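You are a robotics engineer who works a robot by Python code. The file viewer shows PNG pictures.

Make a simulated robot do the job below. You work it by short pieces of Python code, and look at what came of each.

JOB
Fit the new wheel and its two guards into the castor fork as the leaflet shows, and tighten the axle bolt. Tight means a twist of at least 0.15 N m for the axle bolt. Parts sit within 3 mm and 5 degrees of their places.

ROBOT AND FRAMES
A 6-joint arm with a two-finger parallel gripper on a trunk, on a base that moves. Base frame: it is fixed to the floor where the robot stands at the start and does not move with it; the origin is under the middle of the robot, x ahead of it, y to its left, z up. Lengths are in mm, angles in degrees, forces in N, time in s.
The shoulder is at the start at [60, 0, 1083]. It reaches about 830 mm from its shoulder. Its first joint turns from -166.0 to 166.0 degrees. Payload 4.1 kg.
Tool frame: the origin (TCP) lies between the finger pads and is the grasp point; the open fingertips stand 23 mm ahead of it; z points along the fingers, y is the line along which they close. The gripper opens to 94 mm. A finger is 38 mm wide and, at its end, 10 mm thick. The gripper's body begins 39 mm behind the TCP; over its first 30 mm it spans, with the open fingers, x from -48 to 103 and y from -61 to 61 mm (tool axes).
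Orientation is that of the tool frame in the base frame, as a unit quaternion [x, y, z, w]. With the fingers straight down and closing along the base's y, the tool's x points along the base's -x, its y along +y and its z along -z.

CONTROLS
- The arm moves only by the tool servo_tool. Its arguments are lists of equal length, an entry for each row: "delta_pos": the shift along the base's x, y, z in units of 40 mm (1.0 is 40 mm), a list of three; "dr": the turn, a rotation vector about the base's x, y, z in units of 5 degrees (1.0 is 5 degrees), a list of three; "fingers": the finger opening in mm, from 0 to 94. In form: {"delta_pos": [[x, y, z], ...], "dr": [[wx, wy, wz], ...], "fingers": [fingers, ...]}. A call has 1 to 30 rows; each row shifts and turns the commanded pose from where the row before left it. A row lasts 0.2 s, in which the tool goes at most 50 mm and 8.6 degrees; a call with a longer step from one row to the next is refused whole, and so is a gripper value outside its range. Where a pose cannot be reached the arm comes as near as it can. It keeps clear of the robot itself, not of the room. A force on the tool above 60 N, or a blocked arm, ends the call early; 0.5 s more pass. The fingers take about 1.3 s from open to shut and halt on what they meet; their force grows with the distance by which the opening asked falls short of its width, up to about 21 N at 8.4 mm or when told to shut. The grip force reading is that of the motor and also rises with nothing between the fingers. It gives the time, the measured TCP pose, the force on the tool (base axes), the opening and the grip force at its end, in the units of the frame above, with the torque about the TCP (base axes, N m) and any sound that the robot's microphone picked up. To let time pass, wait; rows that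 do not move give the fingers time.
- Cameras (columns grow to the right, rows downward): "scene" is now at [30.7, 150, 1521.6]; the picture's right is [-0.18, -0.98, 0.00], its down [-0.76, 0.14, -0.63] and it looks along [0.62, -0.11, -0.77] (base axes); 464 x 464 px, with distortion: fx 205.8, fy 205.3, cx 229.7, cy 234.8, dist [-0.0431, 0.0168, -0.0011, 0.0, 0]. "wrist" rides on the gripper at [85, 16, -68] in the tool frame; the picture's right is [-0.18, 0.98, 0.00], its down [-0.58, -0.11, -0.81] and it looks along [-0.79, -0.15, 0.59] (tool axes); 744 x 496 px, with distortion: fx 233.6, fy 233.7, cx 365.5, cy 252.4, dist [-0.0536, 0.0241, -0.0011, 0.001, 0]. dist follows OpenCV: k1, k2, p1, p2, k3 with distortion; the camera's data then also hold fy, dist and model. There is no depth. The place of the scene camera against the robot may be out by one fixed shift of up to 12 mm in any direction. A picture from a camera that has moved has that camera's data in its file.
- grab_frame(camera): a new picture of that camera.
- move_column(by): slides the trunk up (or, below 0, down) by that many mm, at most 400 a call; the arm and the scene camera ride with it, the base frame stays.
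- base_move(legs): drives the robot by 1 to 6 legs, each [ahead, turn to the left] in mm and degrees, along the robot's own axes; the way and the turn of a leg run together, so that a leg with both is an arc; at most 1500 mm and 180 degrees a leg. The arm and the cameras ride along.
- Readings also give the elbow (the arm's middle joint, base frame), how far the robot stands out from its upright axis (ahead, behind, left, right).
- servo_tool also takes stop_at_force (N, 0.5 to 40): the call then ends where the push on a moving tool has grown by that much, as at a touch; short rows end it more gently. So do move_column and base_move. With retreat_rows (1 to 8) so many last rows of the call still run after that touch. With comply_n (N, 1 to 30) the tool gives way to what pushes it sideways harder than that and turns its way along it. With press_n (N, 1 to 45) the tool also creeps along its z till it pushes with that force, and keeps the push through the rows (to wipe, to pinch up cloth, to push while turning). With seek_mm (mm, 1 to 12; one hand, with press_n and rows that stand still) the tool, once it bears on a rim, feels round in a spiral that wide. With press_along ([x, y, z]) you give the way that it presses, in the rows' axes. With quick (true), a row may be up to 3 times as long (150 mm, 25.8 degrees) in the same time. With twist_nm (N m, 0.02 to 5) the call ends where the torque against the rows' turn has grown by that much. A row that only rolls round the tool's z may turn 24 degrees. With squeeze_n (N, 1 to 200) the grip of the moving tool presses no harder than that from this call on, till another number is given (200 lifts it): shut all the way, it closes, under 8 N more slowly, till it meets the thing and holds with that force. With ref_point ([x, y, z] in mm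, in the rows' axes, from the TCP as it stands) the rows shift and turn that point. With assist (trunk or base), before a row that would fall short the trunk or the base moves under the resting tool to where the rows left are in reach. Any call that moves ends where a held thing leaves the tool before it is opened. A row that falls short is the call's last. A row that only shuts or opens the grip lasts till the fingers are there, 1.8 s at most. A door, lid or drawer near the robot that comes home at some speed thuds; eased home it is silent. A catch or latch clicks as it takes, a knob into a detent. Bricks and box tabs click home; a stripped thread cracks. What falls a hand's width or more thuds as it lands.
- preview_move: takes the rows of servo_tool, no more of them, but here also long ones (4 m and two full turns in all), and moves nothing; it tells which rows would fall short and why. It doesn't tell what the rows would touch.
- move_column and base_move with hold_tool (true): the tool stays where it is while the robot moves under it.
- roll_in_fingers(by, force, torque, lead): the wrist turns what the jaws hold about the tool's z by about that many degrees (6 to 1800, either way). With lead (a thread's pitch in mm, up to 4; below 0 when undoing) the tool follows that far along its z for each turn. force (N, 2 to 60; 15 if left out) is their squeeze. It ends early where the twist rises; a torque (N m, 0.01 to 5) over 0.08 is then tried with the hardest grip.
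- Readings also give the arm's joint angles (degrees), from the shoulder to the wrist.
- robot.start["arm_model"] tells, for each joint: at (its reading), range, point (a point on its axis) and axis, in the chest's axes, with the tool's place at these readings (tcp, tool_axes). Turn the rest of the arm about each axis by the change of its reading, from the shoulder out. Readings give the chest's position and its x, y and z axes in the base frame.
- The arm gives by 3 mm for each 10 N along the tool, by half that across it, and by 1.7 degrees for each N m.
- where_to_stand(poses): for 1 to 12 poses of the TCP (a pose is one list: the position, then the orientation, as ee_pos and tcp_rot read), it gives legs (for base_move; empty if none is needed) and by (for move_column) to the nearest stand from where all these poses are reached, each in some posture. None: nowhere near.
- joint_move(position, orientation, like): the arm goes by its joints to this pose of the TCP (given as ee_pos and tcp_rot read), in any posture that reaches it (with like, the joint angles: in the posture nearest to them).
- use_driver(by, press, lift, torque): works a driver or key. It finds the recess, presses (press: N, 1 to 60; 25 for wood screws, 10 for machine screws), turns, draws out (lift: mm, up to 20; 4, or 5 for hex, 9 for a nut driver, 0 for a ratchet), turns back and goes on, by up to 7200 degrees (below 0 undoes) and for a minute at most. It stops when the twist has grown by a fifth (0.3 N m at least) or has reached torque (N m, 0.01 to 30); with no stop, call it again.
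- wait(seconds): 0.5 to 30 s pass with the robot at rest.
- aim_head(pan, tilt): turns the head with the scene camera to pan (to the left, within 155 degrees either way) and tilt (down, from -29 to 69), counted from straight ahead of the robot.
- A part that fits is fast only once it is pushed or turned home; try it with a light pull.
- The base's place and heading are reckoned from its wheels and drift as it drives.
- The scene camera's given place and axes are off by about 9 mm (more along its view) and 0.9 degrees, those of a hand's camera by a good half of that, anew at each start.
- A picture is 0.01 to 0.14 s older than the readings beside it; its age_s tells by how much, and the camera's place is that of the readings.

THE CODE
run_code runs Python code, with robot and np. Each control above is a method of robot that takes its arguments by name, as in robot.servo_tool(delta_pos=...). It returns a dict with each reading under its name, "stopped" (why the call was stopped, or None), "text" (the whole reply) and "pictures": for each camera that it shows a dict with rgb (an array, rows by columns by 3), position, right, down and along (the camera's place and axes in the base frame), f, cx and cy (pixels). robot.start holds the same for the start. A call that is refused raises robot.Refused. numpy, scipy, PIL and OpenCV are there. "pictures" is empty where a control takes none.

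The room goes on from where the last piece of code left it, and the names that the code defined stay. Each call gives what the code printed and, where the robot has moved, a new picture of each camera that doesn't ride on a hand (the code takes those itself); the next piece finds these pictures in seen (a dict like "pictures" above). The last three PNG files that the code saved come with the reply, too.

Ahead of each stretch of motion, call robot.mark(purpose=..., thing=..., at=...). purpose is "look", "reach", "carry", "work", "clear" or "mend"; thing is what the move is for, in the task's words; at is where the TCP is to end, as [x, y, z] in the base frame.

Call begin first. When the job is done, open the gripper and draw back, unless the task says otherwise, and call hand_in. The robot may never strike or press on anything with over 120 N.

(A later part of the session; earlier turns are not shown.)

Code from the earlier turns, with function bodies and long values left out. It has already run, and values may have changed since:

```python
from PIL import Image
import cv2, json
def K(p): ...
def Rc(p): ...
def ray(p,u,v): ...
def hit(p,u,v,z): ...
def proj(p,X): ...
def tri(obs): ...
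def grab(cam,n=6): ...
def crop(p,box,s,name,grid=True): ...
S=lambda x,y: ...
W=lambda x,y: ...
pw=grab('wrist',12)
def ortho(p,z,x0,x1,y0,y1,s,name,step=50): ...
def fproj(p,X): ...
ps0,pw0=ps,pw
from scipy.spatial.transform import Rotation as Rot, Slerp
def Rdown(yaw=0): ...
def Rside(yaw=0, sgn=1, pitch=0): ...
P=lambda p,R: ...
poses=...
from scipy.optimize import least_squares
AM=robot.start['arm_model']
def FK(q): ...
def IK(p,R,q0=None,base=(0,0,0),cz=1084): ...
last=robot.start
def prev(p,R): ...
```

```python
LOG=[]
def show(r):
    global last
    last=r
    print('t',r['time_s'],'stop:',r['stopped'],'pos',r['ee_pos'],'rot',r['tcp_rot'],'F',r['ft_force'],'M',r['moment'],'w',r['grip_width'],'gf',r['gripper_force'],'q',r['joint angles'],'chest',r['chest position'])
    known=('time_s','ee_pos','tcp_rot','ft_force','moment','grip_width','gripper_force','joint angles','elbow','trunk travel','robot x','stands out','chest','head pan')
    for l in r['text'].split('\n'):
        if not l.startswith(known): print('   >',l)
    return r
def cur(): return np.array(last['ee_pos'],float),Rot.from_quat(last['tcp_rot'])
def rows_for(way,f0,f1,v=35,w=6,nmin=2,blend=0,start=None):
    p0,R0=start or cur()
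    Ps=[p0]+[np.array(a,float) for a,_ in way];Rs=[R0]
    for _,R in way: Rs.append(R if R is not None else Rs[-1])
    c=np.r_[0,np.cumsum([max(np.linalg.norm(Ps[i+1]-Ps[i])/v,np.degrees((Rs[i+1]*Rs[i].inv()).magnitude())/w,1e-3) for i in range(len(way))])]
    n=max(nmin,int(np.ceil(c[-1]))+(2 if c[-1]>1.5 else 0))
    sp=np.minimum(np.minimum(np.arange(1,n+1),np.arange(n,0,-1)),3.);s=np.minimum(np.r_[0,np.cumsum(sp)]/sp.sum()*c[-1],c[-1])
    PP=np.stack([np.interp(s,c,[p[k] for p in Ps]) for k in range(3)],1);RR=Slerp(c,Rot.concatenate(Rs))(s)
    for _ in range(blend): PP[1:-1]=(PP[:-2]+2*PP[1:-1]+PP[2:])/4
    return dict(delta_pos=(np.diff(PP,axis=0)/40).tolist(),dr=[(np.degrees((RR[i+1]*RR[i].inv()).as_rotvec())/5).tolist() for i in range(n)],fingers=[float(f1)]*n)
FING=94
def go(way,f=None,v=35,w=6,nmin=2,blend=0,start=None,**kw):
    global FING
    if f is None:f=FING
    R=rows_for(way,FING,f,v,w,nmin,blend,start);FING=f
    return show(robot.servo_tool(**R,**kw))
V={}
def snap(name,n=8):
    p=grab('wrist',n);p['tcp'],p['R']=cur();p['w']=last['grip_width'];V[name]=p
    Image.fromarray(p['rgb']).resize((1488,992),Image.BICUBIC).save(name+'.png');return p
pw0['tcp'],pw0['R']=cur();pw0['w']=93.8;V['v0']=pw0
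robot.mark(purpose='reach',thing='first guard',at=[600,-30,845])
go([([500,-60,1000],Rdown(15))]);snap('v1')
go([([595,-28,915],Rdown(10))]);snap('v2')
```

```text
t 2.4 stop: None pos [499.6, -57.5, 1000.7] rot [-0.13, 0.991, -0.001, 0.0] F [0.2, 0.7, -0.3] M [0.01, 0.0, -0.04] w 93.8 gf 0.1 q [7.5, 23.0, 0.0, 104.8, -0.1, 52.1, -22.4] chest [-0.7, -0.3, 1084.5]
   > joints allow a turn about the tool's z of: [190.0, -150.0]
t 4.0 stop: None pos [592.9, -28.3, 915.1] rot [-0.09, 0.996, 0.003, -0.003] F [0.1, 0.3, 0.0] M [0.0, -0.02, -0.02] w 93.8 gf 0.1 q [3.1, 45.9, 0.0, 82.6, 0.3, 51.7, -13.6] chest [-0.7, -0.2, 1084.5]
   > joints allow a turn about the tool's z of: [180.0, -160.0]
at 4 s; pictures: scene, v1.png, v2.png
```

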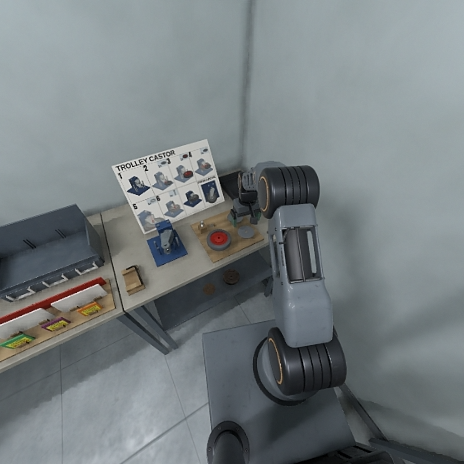

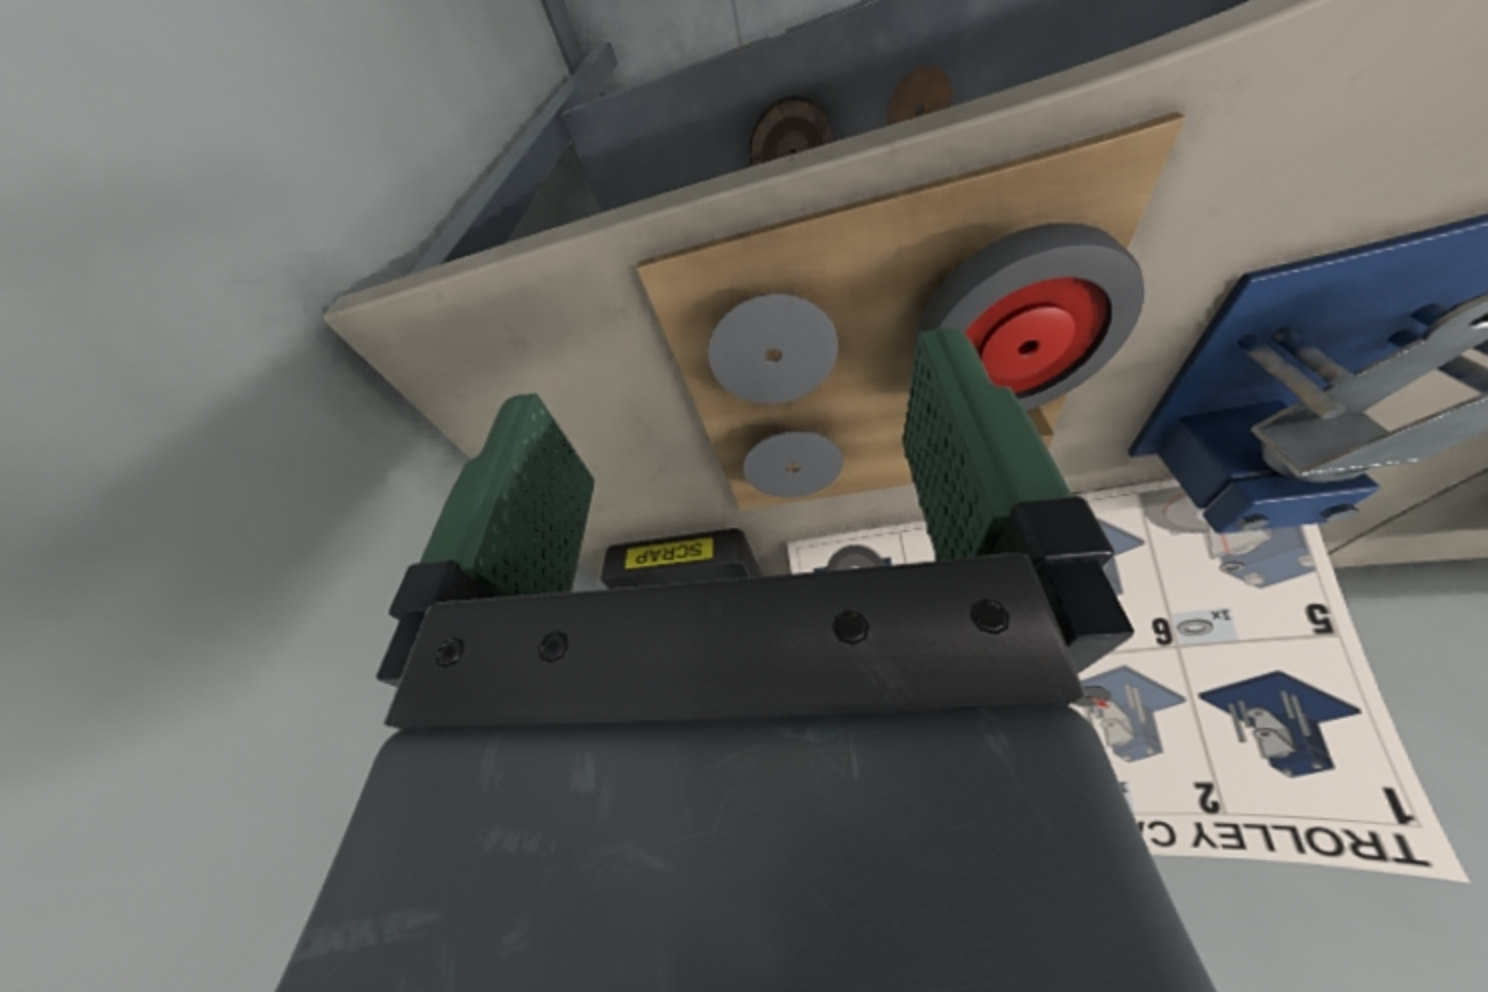

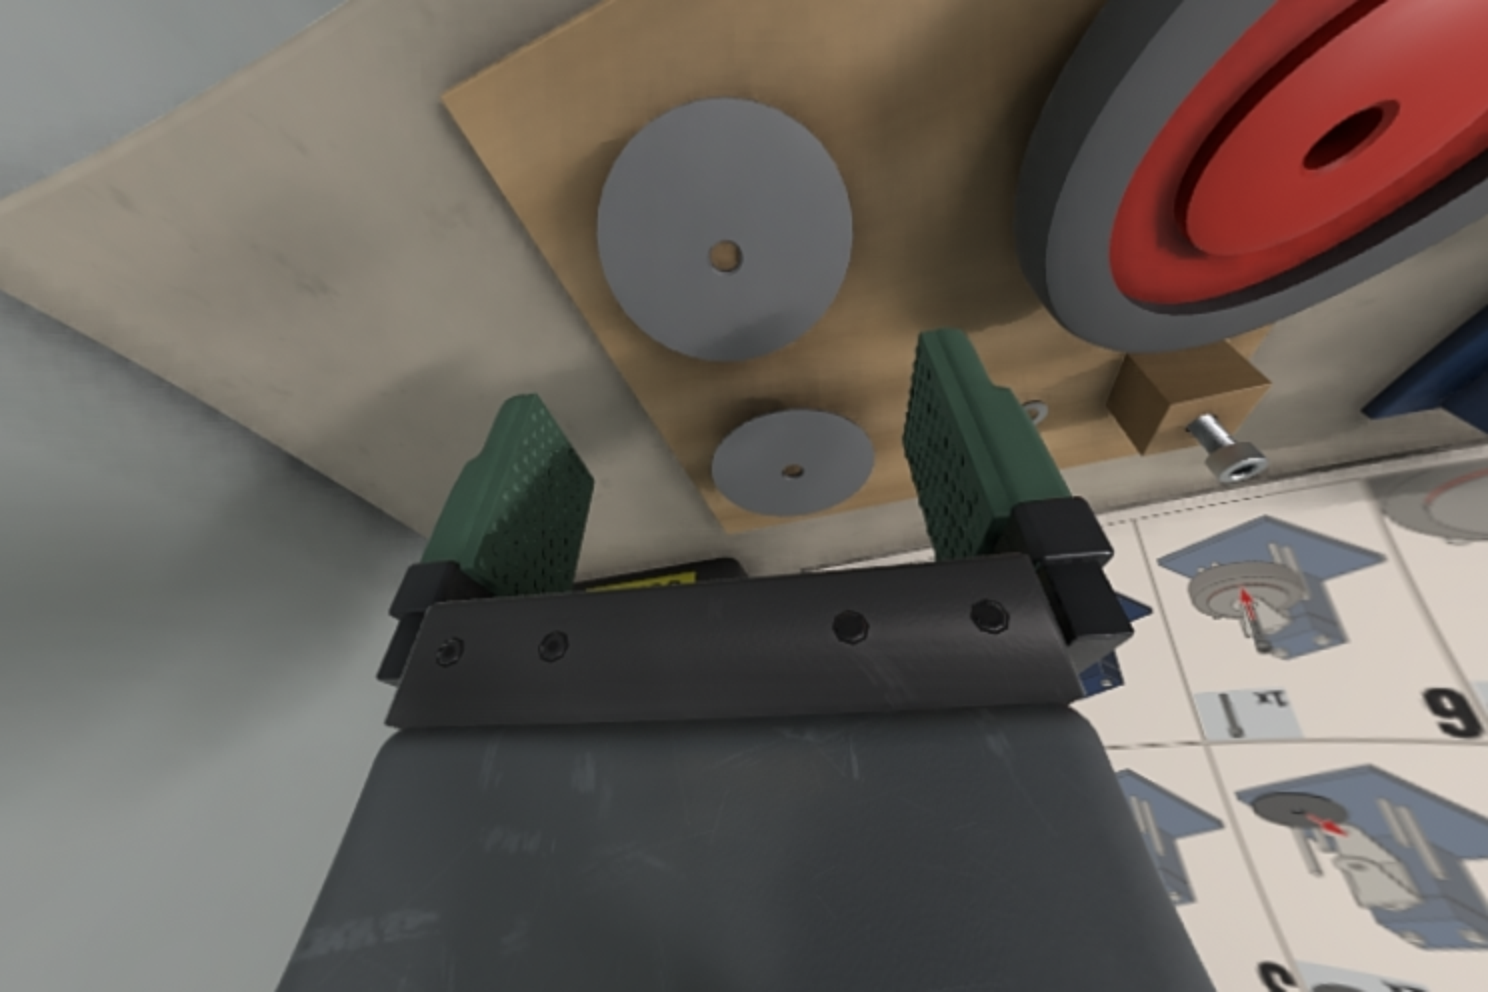

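```python
np.set_printoptions(precision=2,suppress=True)
for k,p in V.items():
    print(k,p['position'],p['R'].inv().apply(p['position']-p['tcp']),(p['R'].inv()*Rot.from_matrix(Rc(p))).as_rotvec(degrees=True))
r=robot.grab_frame(camera='wrist');print({k:v for k,v in r.items() if k!='pictures'})
print(FK(last['joint angles'])[0]+last['chest position'])
def mosaic(items,name,h=12,s=12,cols=5):
    from PIL import ImageDraw
    n=len(items);sz=(2*h+1)*s;im=Image.new('RGB',(cols*sz,((n+cols-1)//cols)*sz))
    for i,(p,u,v) in enumerate(items):
        M=np.array([[1/s,0,u-(sz-1)/2/s],[0,1/s,v-(sz-1)/2/s]])
        t=Image.fromarray(cv2.warpAffine(p['rgb'],M,(sz,sz),flags=cv2.INTER_CUBIC|cv2.WARP_INVERSE_MAP));d=ImageDraw.Draw(t);c=(sz-1)/2
        for a,b in((-14,-5),(5,14)): d.line([c+a,c,c+b,c],fill='cyan');d.line([c,c+a,c,c+b],fill='cyan')
        d.text((3,3),f'{i}: {u:.1f},{v:.1f}',fill='yellow');d.rectangle([0,0,sz,sz],outline='black');im.paste(t,((i%cols)*sz,(i//cols)*sz))
    im.save(name)
h2=lambda x,y:(x/2-.25,y/2-.25)
OBS={'trayFR':{'v0':h2(877,305),'v1':h2(638,267),'v2':h2(442,100)},
'trayFL':{'v0':h2(1242,135),'v1':h2(1184,117)},
'trayBR':{'v1':h2(742,510),'v2':h2(728,535)},
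'g1':{'v1':h2(773,355),'v2':h2(726,256)},
'g2':{'v1':h2(793,467),'v2':h2(793,471)},
'wh':{'v0':h2(1149,298),'v1':h2(1029,347),'v2':h2(1350,135)},
'bolt':{'v0':(586,192.3),'v2':h2(1243,467)},
'blk1':{'v0':(569.6,181.3),'v2':h2(1170,405)},
'blk2':{'v0':(589.5,174.5),'v2':h2(1272,382)},
'jigFR':{'v0':(669,100.5),'v1':h2(1250,278)},
'jigBR':{'v0':(631.3,176.5),'v1':h2(1135,457),'v2':h2(1373,418)},
'tab':{'v0':h2(678,373),'v1':h2(323,318)},
}
it=[(V[k],*uv) for n,o in OBS.items() for k,uv in o.items()]
print([(i,n) for i,n in enumerate([n+k for n,o in OBS.items() for k in o])])
mosaic(it[:15],'a.png');mosaic(it[15:],'b.png')
crop(V['v1'],(180,150,580,380),4,'c.png')
```

```text
v0 [ 291.6 -191.  1209.1] [ 85.6  17.1 -69.9] [-38.84 -46.76  92.39]
v1 [ 413.5  -64.5 1070.1] [ 85.01  15.31 -69.41] [-38.88 -46.67  92.29]
v2 [507.9 -28.2 985. ] [ 83.98  15.79 -69.34] [-38.88 -47.05  92.21]
{'stopped': None, 'text': 'taken', 'taken': ''}
[593.5  -28.36 917.54]
[(0, 'trayFRv0'), (1, 'trayFRv1'), (2, 'trayFRv2'), (3, 'trayFLv0'), (4, 'trayFLv1'), (5, 'trayBRv1'), (6, 'trayBRv2'), (7, 'g1v1'), (8, 'g1v2'), (9, 'g2v1'), (10, 'g2v2'), (11, 'whv0'), (12, 'whv1'), (13, 'whv2'), (14, 'boltv0'), (15, 'boltv2'), (16, 'blk1v0'), (17, 'blk1v2'), (18, 'blk2v0'), (19, 'blk2v2'), (20, 'jigFRv0'), (21, 'jigFRv1'), (22, 'jigBRv0'), (23, 'jigBRv1'), (24, 'jigBRv2'), (25, 'tabv0'), (26, 'tabv1')]
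at 4 s; pictures: a.png, b.png, c.png
```

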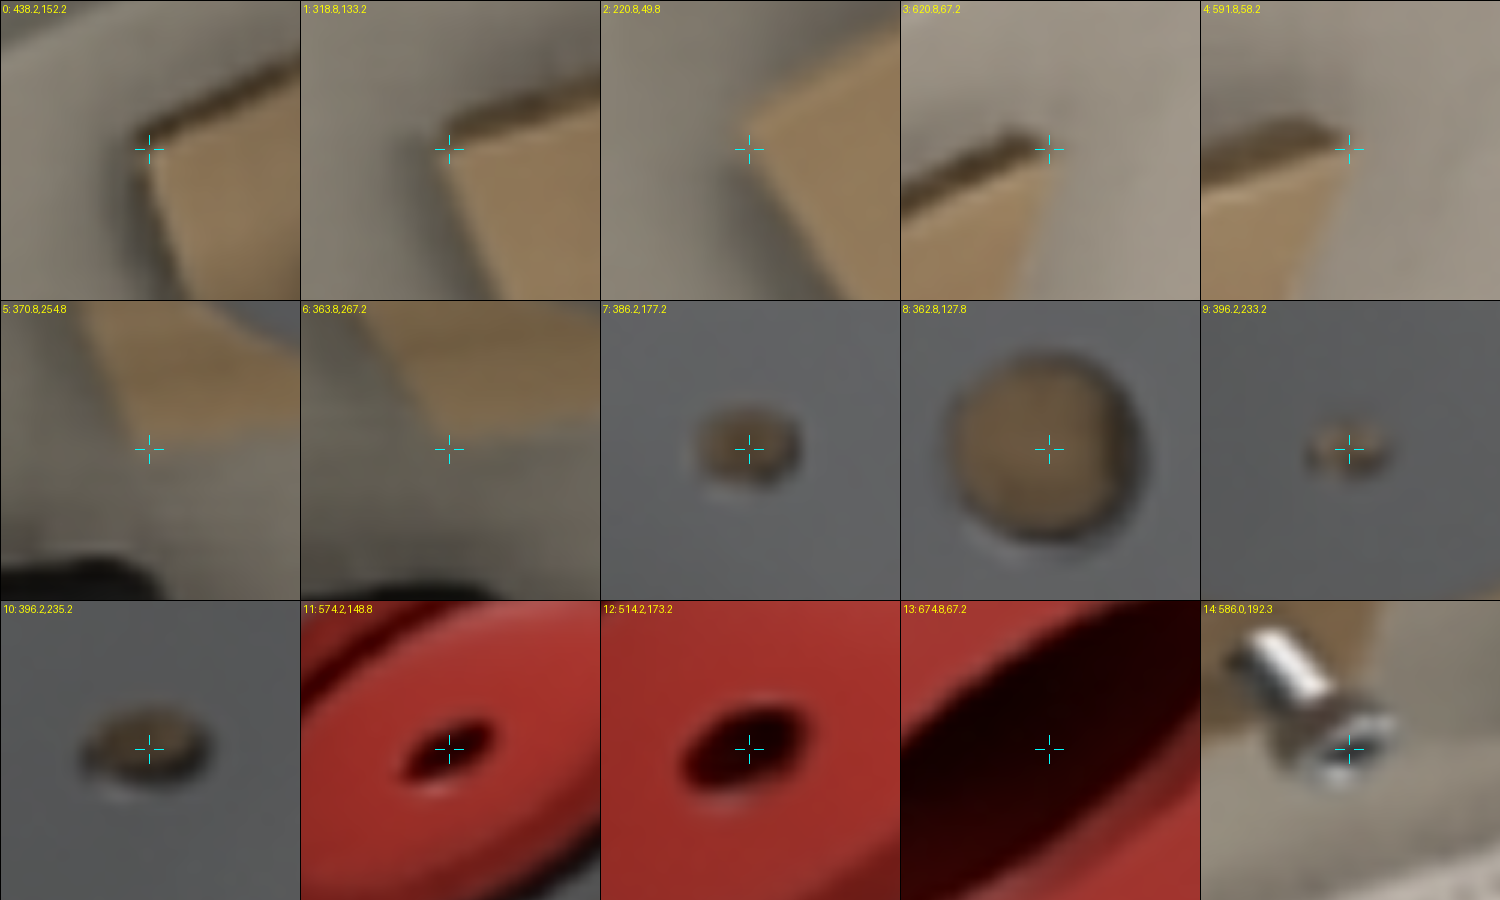

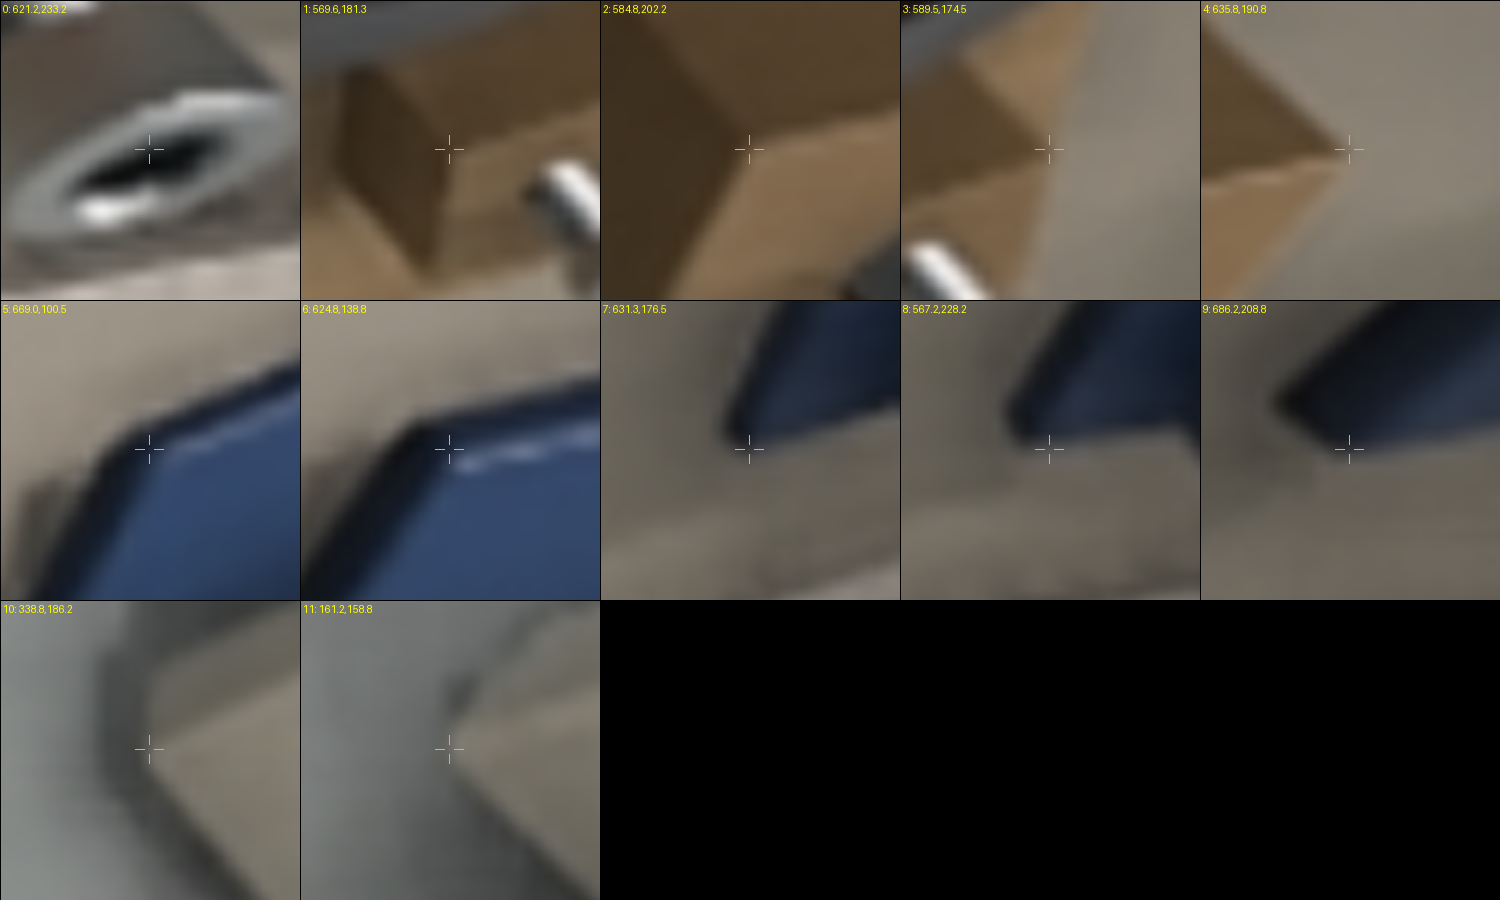

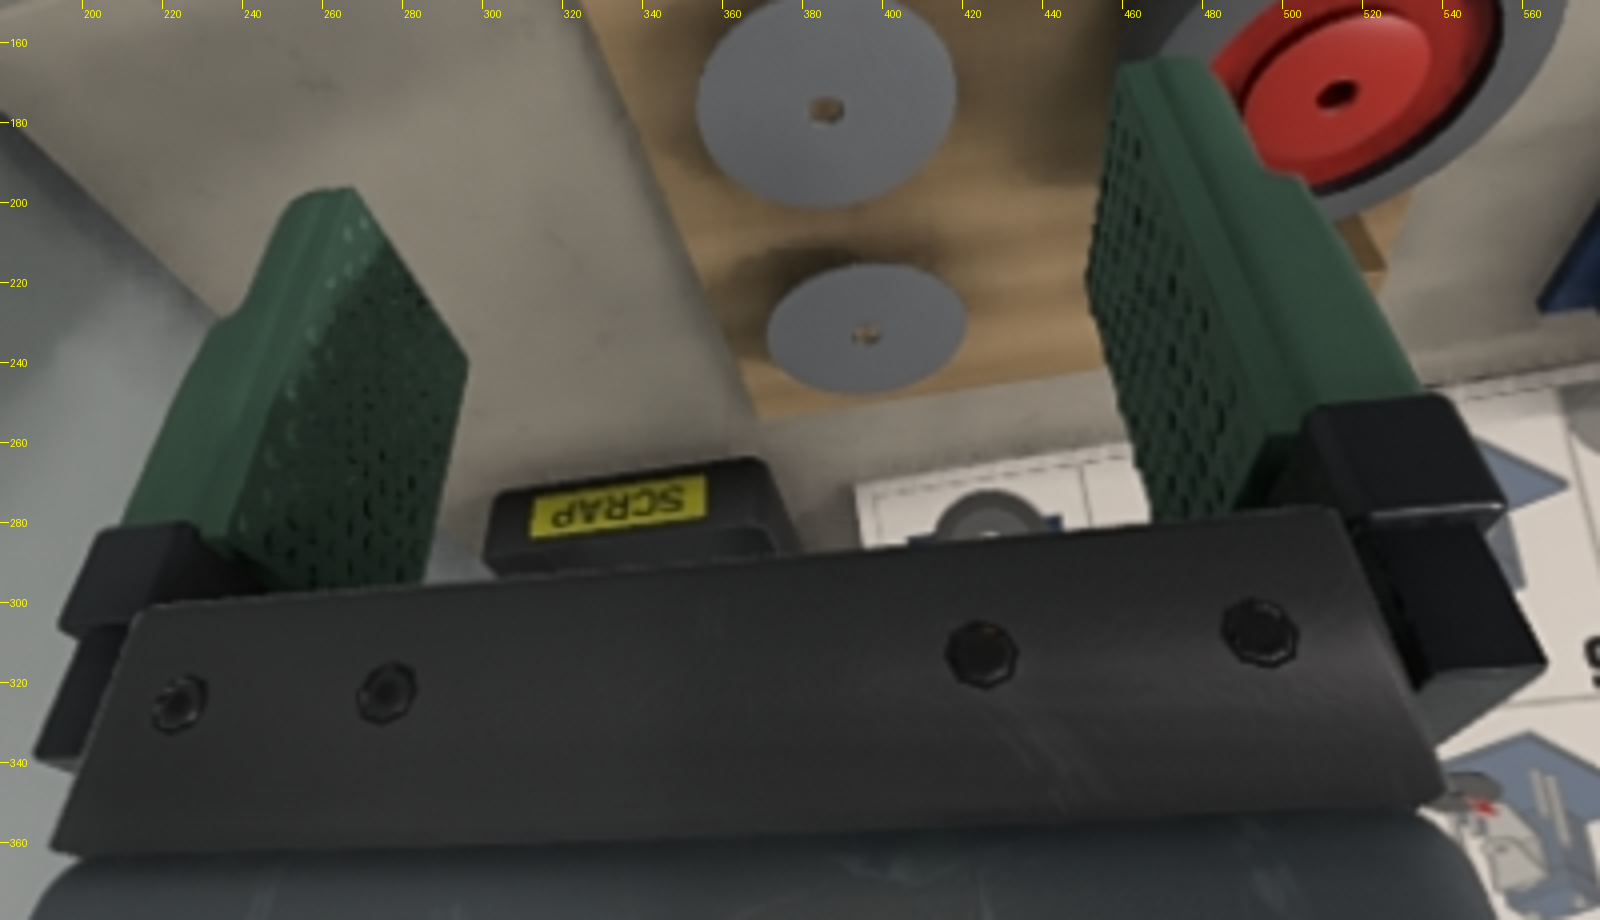

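```python
def adj(n,k,du,dv): OBS[n][k]=(OBS[n][k][0]+du,OBS[n][k][1]+dv)
adj('trayFR','v1',-.7,0);adj('trayFR','v2',-1,-1.6);adj('trayFL','v0',1,0);adj('trayFL','v1',.3,-.4);adj('trayBR','v1',-1,0);adj('trayBR','v2',0,-.6)
adj('g1','v1',-.3,.2);adj('g1','v2',-.3,.5);adj('g2','v1',0,.3);adj('g2','v2',-.3,.5);adj('wh','v0',0,.5);adj('wh','v1',0,.3);adj('bolt','v2',0,1.2);adj('blk2','v2',0,.6);adj('jigFR','v0',.8,.8);adj('jigFR','v1',0,1.2);adj('jigBR','v1',-1,-.3);adj('jigBR','v2',0,.7);adj('tab','v0',-.8,.5);adj('tab','v1',-.5,0)
adj('wh','v2',-1,1)
tc0=np.array([85,16,-69.]);Rc0=Rot.concatenate([p['R'].inv()*Rot.from_matrix(Rc(p)) for p in V.values()]).mean()
def mkcam(p,t,R):
    q=dict(p);M=R.as_matrix();q['position']=np.array(t);q['right'],q['down'],q['along']=M.T;return q
FT=np.array([[19,-47,23],[-19,-47,23],[19,47,23],[-19,47,23.]]);FTuv=np.array([[267.5,196.3],[296.7,240],[459,165.5],[450.7,218]])
ct=mkcam(pw0,tc0,Rc0);print(fproj(ct,FT)-FTuv)
for u,v in FTuv: print(hit(ct,u,v,23))
for n,o in OBS.items(): print(n,tri([(V[k],*uv) for k,uv in o.items()]))
print([robot.grab_frame(camera='wrist')['pictures']['wrist']['position'] for i in range(3)])
SC=[(224.3,325.3),(276,322.5),(424.8,312.8),(494.5,307.5)]
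mosaic([(V['v2'],*uv) for uv in FTuv]+[(V['v2'],*uv) for uv in SC],'a.png',h=14,cols=4)
```

```text
[[-0.92 -1.82]
 [ 0.82  1.21]
 [ 2.85 -1.98]
 [ 1.91  4.1 ]]
[ 17.83 -47.14  23.  ]
[-17.78 -47.01  23.  ]
[18.19 45.88 23.  ]
[-15.39  45.57  23.  ]
trayFR (array([ 539.58, -105.9 ,  822.59]), [array([-0.4,  1. ]), array([-0.2, -0.3]), array([ 0.9, -3.3])])
trayFL (array([457.78, 130.  , 823.52]), [array([-0., -0.]), array([-0.,  0.])])
trayBR (array([746.52, -31.3 , 830.07]), [array([0.1, 0.2]), array([-0.2, -0.3])])
g1 (array([573.15, -29.58, 846.54]), [array([-0.3,  0.2]), array([ 0.6, -0.5])])
g2 (array([650.89,  -4.24, 862.09]), [array([0.1, 0.6]), array([-0.3, -1. ])])
wh (array([540.87,  95.45, 869.18]), [array([0.5, 0.2]), array([-0.2,  0. ]), array([-1.5, -1. ])])
bolt (array([628.33, 150.18, 880.63]), [array([-0.2,  0.7]), array([ 0.9, -1.9])])
blk1 (array([619.07, 130.85, 856.92]), [array([0.1, 0.9]), array([ 0.2, -2.5])])
blk2 (array([610.67, 159.91, 855.73]), [array([0.1, 1. ]), array([ 0.1, -2.7])])
jigFR (array([519.05, 224.45, 825.59]), [array([0.1, 0.1]), array([-0.1, -0.1])])
jigBR (array([662.02, 278.06, 820.89]), [array([0.7, 0.4]), array([-1.1,  0.5]), array([ 1.2, -2.1])])
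tab (array([ 588.84, -305.38,  810.36]), [array([0.1, 0.8]), array([-0.1, -1.4])])
[array([507.9, -28.2, 985. ]), array([507.9, -28.2, 985. ]), array([507.9, -28.2, 985. ])]
at 4 s; pictures: a.png
```

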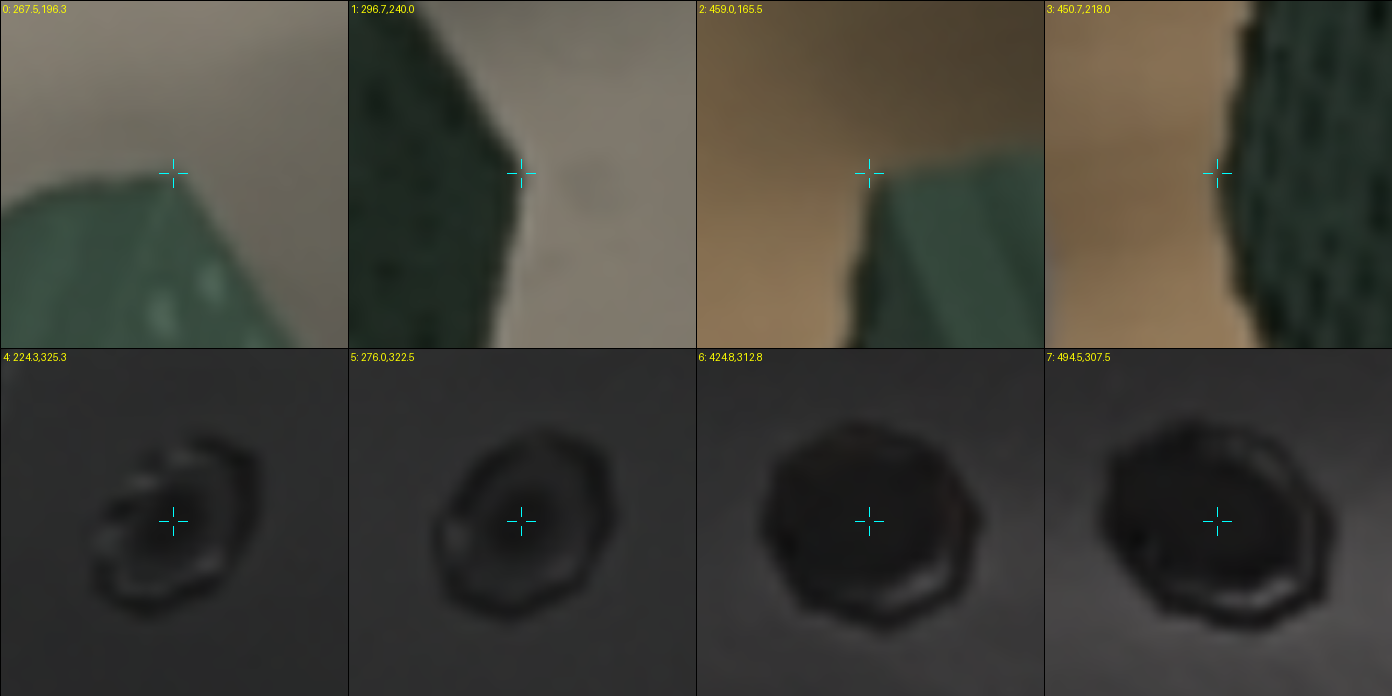

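```python
from scipy.ndimage import map_coordinates, gaussian_filter1d
def circ(c,r,a): a=np.radians(a);return np.array(c)+r*np.stack([np.cos(a),np.sin(a),0*a],-1)
def edges_along(p,uv,nrm,rng,thr=4):
    t=np.arange(-rng,rng+.01,.1);out=[];img=p['rgb'].astype(float)
    for q,n in zip(uv,nrm):
        if not(rng<q[0]<img.shape[1]-1-rng and rng<q[1]<img.shape[0]-1-rng):continue
        tg=np.array([-n[1],n[0]]);pr=0
        for o in(-1,0,1):
            s=q+o*tg*.7+t[:,None]*n
            pr=pr+np.stack([map_coordinates(img[...,k],[s[:,1],s[:,0]],order=1,mode='nearest') for k in range(3)],1)/3
        g=np.linalg.norm(gaussian_filter1d(pr,6,axis=0,order=1,mode='nearest'),axis=1)*10;i=g.argmax()
        if g[i]>thr and 3<i<len(t)-4: out.append(q+t[i]*n)
    return np.array(out)
def cedges(p,c,r,a,rng=4,thr=4):
    a=np.array(a,float);uv=fproj(p,circ(c,r,a));tg=fproj(p,circ(c,r,a+.5))-uv;tg/=np.linalg.norm(tg,axis=1)[:,None]
    return edges_along(p,uv,np.stack([tg[:,1],-tg[:,0]],1),rng,thr)
def und(p,uv):
    q=cv2.undistortPointsIter(np.array(uv,float).reshape(-1,1,2),K(p),np.array(p['dist'],float),None,None,(3,100,1e-10))[:,0];return np.c_[q,np.ones(len(q))]
def hits(p,uv,z):
    d=und(p,uv)@Rc(p).T;o=np.array(p['position']);return o+d*((z-o[2])/d[:,2])[:,None]
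def cres(p,uv,c,r):
    X=hits(p,uv,c[2])-c;a=np.degrees(np.arctan2(X[:,1],X[:,0]));q=fproj(p,circ(c,r,a));tg=fproj(p,circ(c,r,a+.1))-q;tg/=np.linalg.norm(tg,axis=1)[:,None]
    e=uv-q;return e[:,0]*tg[:,1]-e[:,1]*tg[:,0]
def fit1(p,uv,z):
    X=hits(p,uv,z);x=np.linalg.lstsq(np.c_[2*X[:,:2],np.ones(len(X))],(X[:,:2]**2).sum(1),rcond=None)[0]
    r=least_squares(lambda x:cres(p,np.array(uv,float),np.r_[x[:2],z],x[2]),[x[0],x[1],np.sqrt(x[2]+x[0]**2+x[1]**2)],loss='soft_l1',f_scale=.3);return np.r_[r.x[:2],z],r.x[2],r.fun
def trace(p,seed,z,a=np.arange(0,360,6),thr=4,rng=3):
    c,r,_=fit1(p,seed,z)
    for rg in(rng,2):
        e=cedges(p,c,r,a,rg,thr);c,r,f=fit1(p,e,z)
    e=e[abs(f)<.6];print('  circle',c,round(r,2),len(e),f[abs(f)<.6].std().round(2));return e
H=lambda L:[h2(*a) for a in L]
CO={}
CO['g1']={'v1':trace(V['v1'],H([(708,352),(778,293),(838,345),(770,403)]),835),'v2':trace(V['v2'],H([(597,232),(725,97),(853,228),(727,361)]),835)}
CO['g2']={'v1':trace(V['v1'],H([(743,467),(797,431),(843,461),(790,496)]),835),'v2':trace(V['v2'],H([(712,467),(797,409),(874,458),(788,515)]),835)}
CO['g1']['v0']=trace(V['v0'],[(467,162.5),(488,150.5),(504.5,162),(493,180)],835)
CO['wh']={'v0':trace(V['v0'],[(557,156),(565,161),(590.7,140.5),(582,134.8),(568,141.5)],865,thr=2),'v1':trace(V['v1'],H([(982,362),(1010,380),(1075,328),(1045,306)]),865,thr=2)}
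CO['tyre']={'v0':trace(V['v0'],[(537,162),(555,175),(616,126),(600,114.5),(590,159)],865,thr=2),'v1':trace(V['v1'],H([(1143,290),(1075,247),(1027,409),(990,282),(1105,358)]),865,thr=2),'v2':trace(V['v2'],H([(1047,255),(1160,351),(1400,277),(1130,90),(1075,325)]),865,thr=2)}
def overlay(k,name,box=None,s=2,extra=()):
    p=V[k] if isinstance(k,str) else k;box=box or (0,0,p['rgb'].shape[1],p['rgb'].shape[0]);from PIL import ImageDraw
    im=crop(p,box,s,name);d=ImageDraw.Draw(im)
    L=[o[k] for o in CO.values() if isinstance(k,str) and k in o]+list(extra)
    for e in L:
        for u,v in e:
            x,y=(u-box[0]+.5)*s,(v-box[1]+.5)*s;d.ellipse([x-1,y-1,x+1,y+1],fill='cyan')
    im.save(name)
overlay('v0','a.png',(430,80,640,220),4);overlay('v1','b.png',(300,80,640,260),4);overlay('v2','c.png',(280,0,744,280),3)
```

```text
circle [580.37 -27.54 835.  ] 38.02 60 0.14
  circle [578.78 -30.32 835.  ] 39.59 60 0.19
  circle [679.76   2.63 835.  ] 37.89 59 0.13
  circle [682.52   0.91 835.  ] 39.47 60 0.17
  circle [578.63 -24.32 835.  ] 36.45 37 0.24
  circle [541.71  96.02 865.  ] 20.88 58 0.17
  circle [542.6   96.98 865.  ] 21.57 55 0.17
  circle [541.64  95.57 865.  ] 49.41 55 0.14
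  circle [541.59  97.06 865.  ] 49.32 41 0.26
  circle [540.5 101.9 865. ] 53.28 9 0.39
at 4 s; pictures: a.png, b.png, c.png
```

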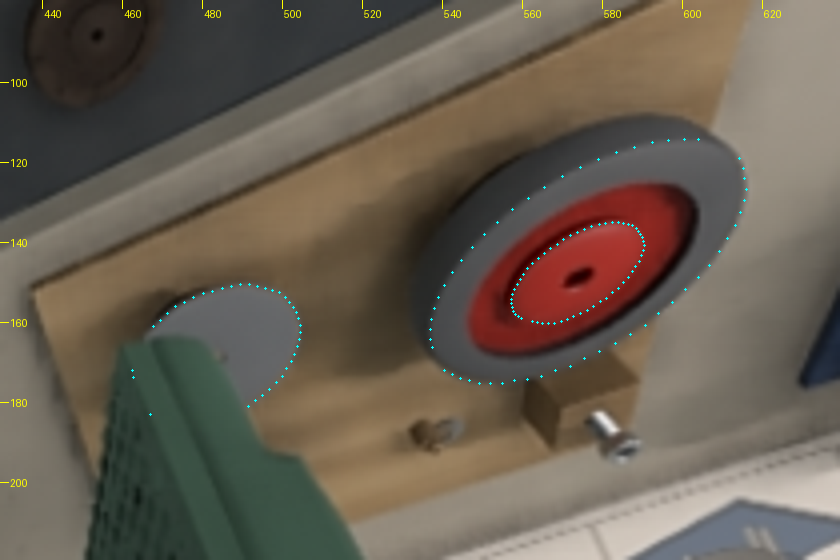

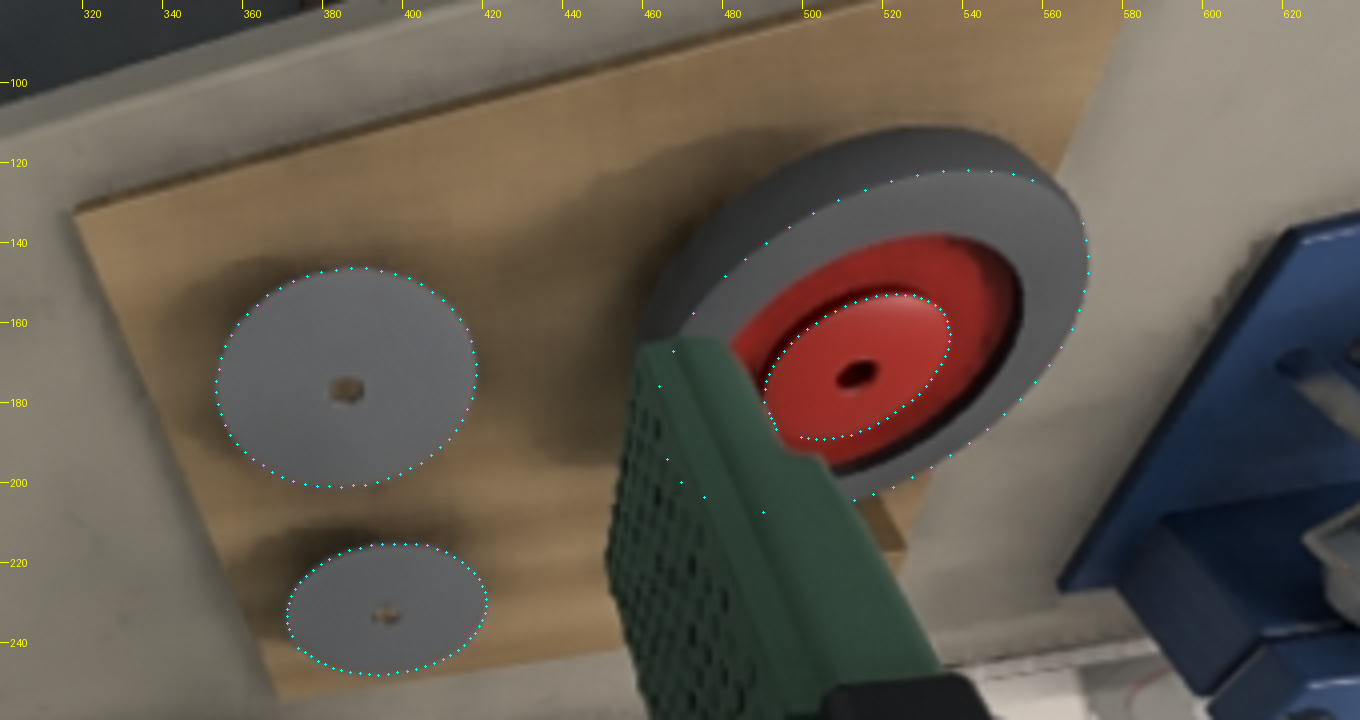

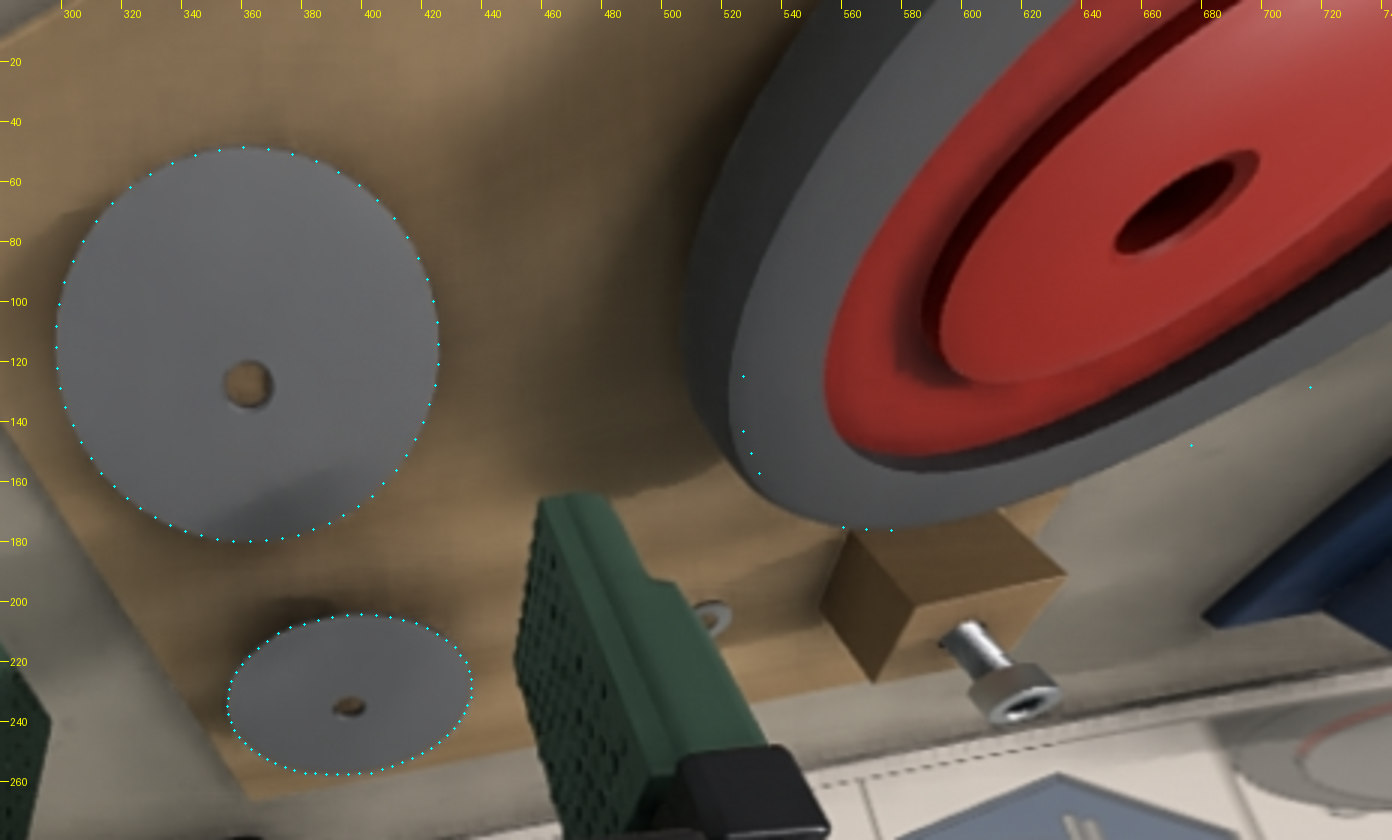

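```python
CO['tyre']['v2']=trace(V['v2'],[(522.3,130),(575,176),(650,156),(560,40),(530,90),(720,119.5)],869,thr=2,a=np.arange(0,360,3))
CO['wh']['v2']=trace(V['v2'],[(592.5,110),(615,127),(680,103),(620,61),(660,25),(720,76)],869,thr=1.5,a=np.arange(0,360,4))
e=CO['tyre']['v1'];CO['tyre']['v1']=e[~((e[:,0]<505)&(e[:,1]>162))]
e=CO['g1']['v0'];CO['g1']['v0']=e[~((e[:,0]<488)&(e[:,1]>162))]
PT={};RAD={};CAM={}
SAMEZ=[('trayFR','trayFL'),('trayFR','trayBR'),('g1','g2'),('jigFR','jigBR')];SAMER=[('g1','g2')];SAMEXY=[('wh','tyre')]
EXTRA=[]
def viewpose(p):
    # tool pose: mean of the one implied by the camera data and the reading
    Rt=Rot.from_matrix(Rc(p))*Rc0.inv();tt=p['position']-Rt.apply(tc0)
    return tt,Rt
def BA(verbose=True,sp=.6,sr=.15):
    global TC,RCm,ct
    vs=sorted({k for o in list(OBS.values())+list(CO.values()) for k in o});ns=sorted(set(OBS)|set(CO));cs=sorted(CO)
    for n in ns:
        if n not in PT: PT[n]=tri([(V[k],*uv) for k,uv in OBS[n].items()])[0]
    x0=np.r_[np.zeros(6),17.5,np.zeros(6*len(vs)),np.concatenate([PT[n] for n in ns]),[RAD[n] for n in cs]]
    VP={k:viewpose(V[k]) for k in vs}
    def un(x):
        t=tc0+x[:3];R=Rot.from_rotvec(x[3:6],degrees=True)*Rc0;C={}
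        for i,k in enumerate(vs):
            d=x[7+6*i:13+6*i];Rt=Rot.from_rotvec(d[3:],degrees=True)*VP[k][1];C[k]=mkcam(V[k],VP[k][0]+d[:3]+Rt.apply(t),Rt*R);C[k]['tt']=VP[k][0]+d[:3];C[k]['Rt']=Rt
        o=7+6*len(vs);Pn={n:x[o+3*i:o+3*i+3] for i,n in enumerate(ns)};o+=3*len(ns)
        return t,R,C,Pn,{n:x[o+i] for i,n in enumerate(cs)}
    def f(x):
        t,R,C,Pn,Rn=un(x);r=[x[:3]/3,x[3:6]/.5,[(x[6]-17.8)/1.],(x[7:7+6*len(vs)].reshape(-1,6)/[sp,sp,sp,sr,sr,sr]).ravel()]
        c=mkcam(pw0,t,R);F=FT.copy();F[:,0]*=x[6]/19;F[:,1]*=46.9/47
        r.append(((fproj(c,F)-FTuv)/[[.7,.7],[.7,1],[.7,.7],[.7,2]]).ravel())
        d=und(c,SC)@Rc(c).T;X=t+d*((24-t[0])/d[:,0])[:,None]
        r.append([(X[0,1]+X[3,1])/.5,(X[1,1]+X[2,1])/.5,(X[0,2]-X[3,2])/.3,(X[1,2]-X[2,2])/.3])
        for n,o in OBS.items():
            for k,uv in o.items(): r.append((fproj(C[k],Pn[n])[0]-uv)/.5)
        for n,o in CO.items():
            for k,uv in o.items(): r.append(cres(C[k],uv,Pn[n],Rn[n])/(.2*np.sqrt(max(1,len(uv)/8))))
        r.append([(Pn[a][2]-Pn[b][2])/.1 for a,b in SAMEZ]);r.append([(Rn[a]-Rn[b])/.05 for a,b in SAMER])
        for a,b in SAMEXY:r.append((Pn[a]-Pn[b])[:2]/.1)
        for g in EXTRA:r.append(np.atleast_1d(g(Pn,Rn)))
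        return np.concatenate(r)
    s=least_squares(f,x0,loss='soft_l1',f_scale=2,max_nfev=40);t,R,C,Pn,Rn=un(s.x);TC,RCm=t,R;ct=mkcam(pw0,t,R);CAM.update(C);PT.update(Pn);RAD.update(Rn)
    sd=np.sqrt(np.diag(np.linalg.pinv(s.jac.T@s.jac)))
    print('cost',round(s.cost,1),'mount',s.x[:7],'+-',sd[:7])
    for i,k in enumerate(vs):print(k,s.x[7+6*i:13+6*i],'vs reading',C[k]['tt']-V[k]['tcp'],(C[k]['Rt']*V[k]['R'].inv()).as_rotvec(degrees=True))
    o=7+6*len(vs)
    if verbose:
        for i,n in enumerate(ns):print(n,Pn[n],'+-',sd[o+3*i:o+3*i+3],round(Rn[n],2) if n in Rn else '',[float(np.linalg.norm(fproj(C[k],Pn[n])[0]-uv).round(1)) for k,uv in OBS.get(n,{}).items()])
PT['tyre']=np.array([541,96,867.]);RAD.update(g1=37,g2=37,wh=21,tyre=49);PT['g2']=np.array([665,0,847.])
FTuv=np.array([[267.7,196.2],[296.7,240],[459.2,165.8],[450.5,219.5]]);SC=[(224.2,325.3),(275.8,322.5),(425,313),(495,307.7)]
import time;t0=time.time();BA();print(time.time()-t0)
```

```text
circle [541.32  93.78 869.  ] 49.2 55 0.24
  circle [541.33  94.49 869.  ] 21.36 59 0.14
cost 64.9 mount [ 1.11  1.23 -0.29  0.12 -0.38  0.13 17.94] +- [0.45 0.31 0.46 0.09 0.12 0.17 0.35]
v0 [ 0.07  0.13  0.19  0.07 -0.07  0.14] vs reading [-0.62  1.22  0.99] [ 0.13 -0.01  0.09]
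v1 [ 0.09 -0.13 -0.04  0.01 -0.04 -0.17] vs reading [ 0.13 -0.61  0.22] [ 0.07  0.06 -0.09]
v2 [-0.16  0.   -0.15  0.01  0.05  0.02] vs reading [ 1.08 -0.2   0.44] [-0.1  -0.11 -0.  ]
blk1 [620.08 131.88 858.7 ] +- [2.72 3.33 2.87]  [0.4, 0.1]
blk2 [611.45 160.56 857.85] +- [1.96 2.65 2.06]  [0.5, 0.2]
bolt [630.81 153.37 880.68] +- [2.28 2.75 1.88]  [0.1, 0.0]
g1 [571.82 -29.37 849.2 ] +- [0.8  0.51 0.94] 36.06 [0.5, 0.4]
g2 [666.79  -1.06 849.22] +- [1.14 0.69 0.95] 36.08 [0.4, 1.0]
jigBR [663.51 278.28 823.04] +- [2.37 2.87 1.98]  [0.2, 0.4, 0.1]
jigFR [522.94 229.49 823.04] +- [1.56 2.32 1.98]  [0.2, 0.2]
tab [ 588.35 -303.95  814.32] +- [1.83 1.73 2.28]  [0.1, 0.1]
trayBR [757.17 -30.99 825.12] +- [2.12 1.03 1.27]  [0.2, 0.1]
trayFL [459.18 130.15 825.12] +- [0.93 1.2  1.26]  [0.3, 0.2]
trayFR [ 539.81 -105.19  825.12] +- [0.77 0.64 1.26]  [0.5, 0.3, 0.2]
tyre [540.17  93.1  871.03] +- [0.89 0.75 0.96] 48.72 []
wh [540.14  93.1  871.54] +- [0.89 0.75 0.95] 21.01 [1.1, 1.6, 5.8]
3.6312625408172607
at 4 s; pictures: none, as the robot has not moved
```

```python
crop(V['v1'],(590,120,744,280),8,'a.png')
def rect(p,c,up,fov,n,name):
    # virtual pinhole view towards pixel c
    z=ray(p,*c);x=np.cross(z,up);x/=np.linalg.norm(x);y=np.cross(z,x);t=np.tan(np.radians(fov/2))*np.linspace(-1,1,n)
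    A,B=np.meshgrid(t,t);D=z+A[...,None]*x+B[...,None]*y
    uv=fproj(p,p['position']+100*D.reshape(-1,3)).reshape(n,n,2).astype(np.float32)
    Image.fromarray(cv2.remap(p['rgb'],uv[...,0],uv[...,1],cv2.INTER_CUBIC)).save(name)
rect(CAM['v1'],(615,335),[0,0,1],30,1100,'b.png');rect(CAM['v2'],(650,365),[0,0,1],36,1100,'c.png')
```

```text
at 4 s; pictures: a.png, b.png, c.png
```

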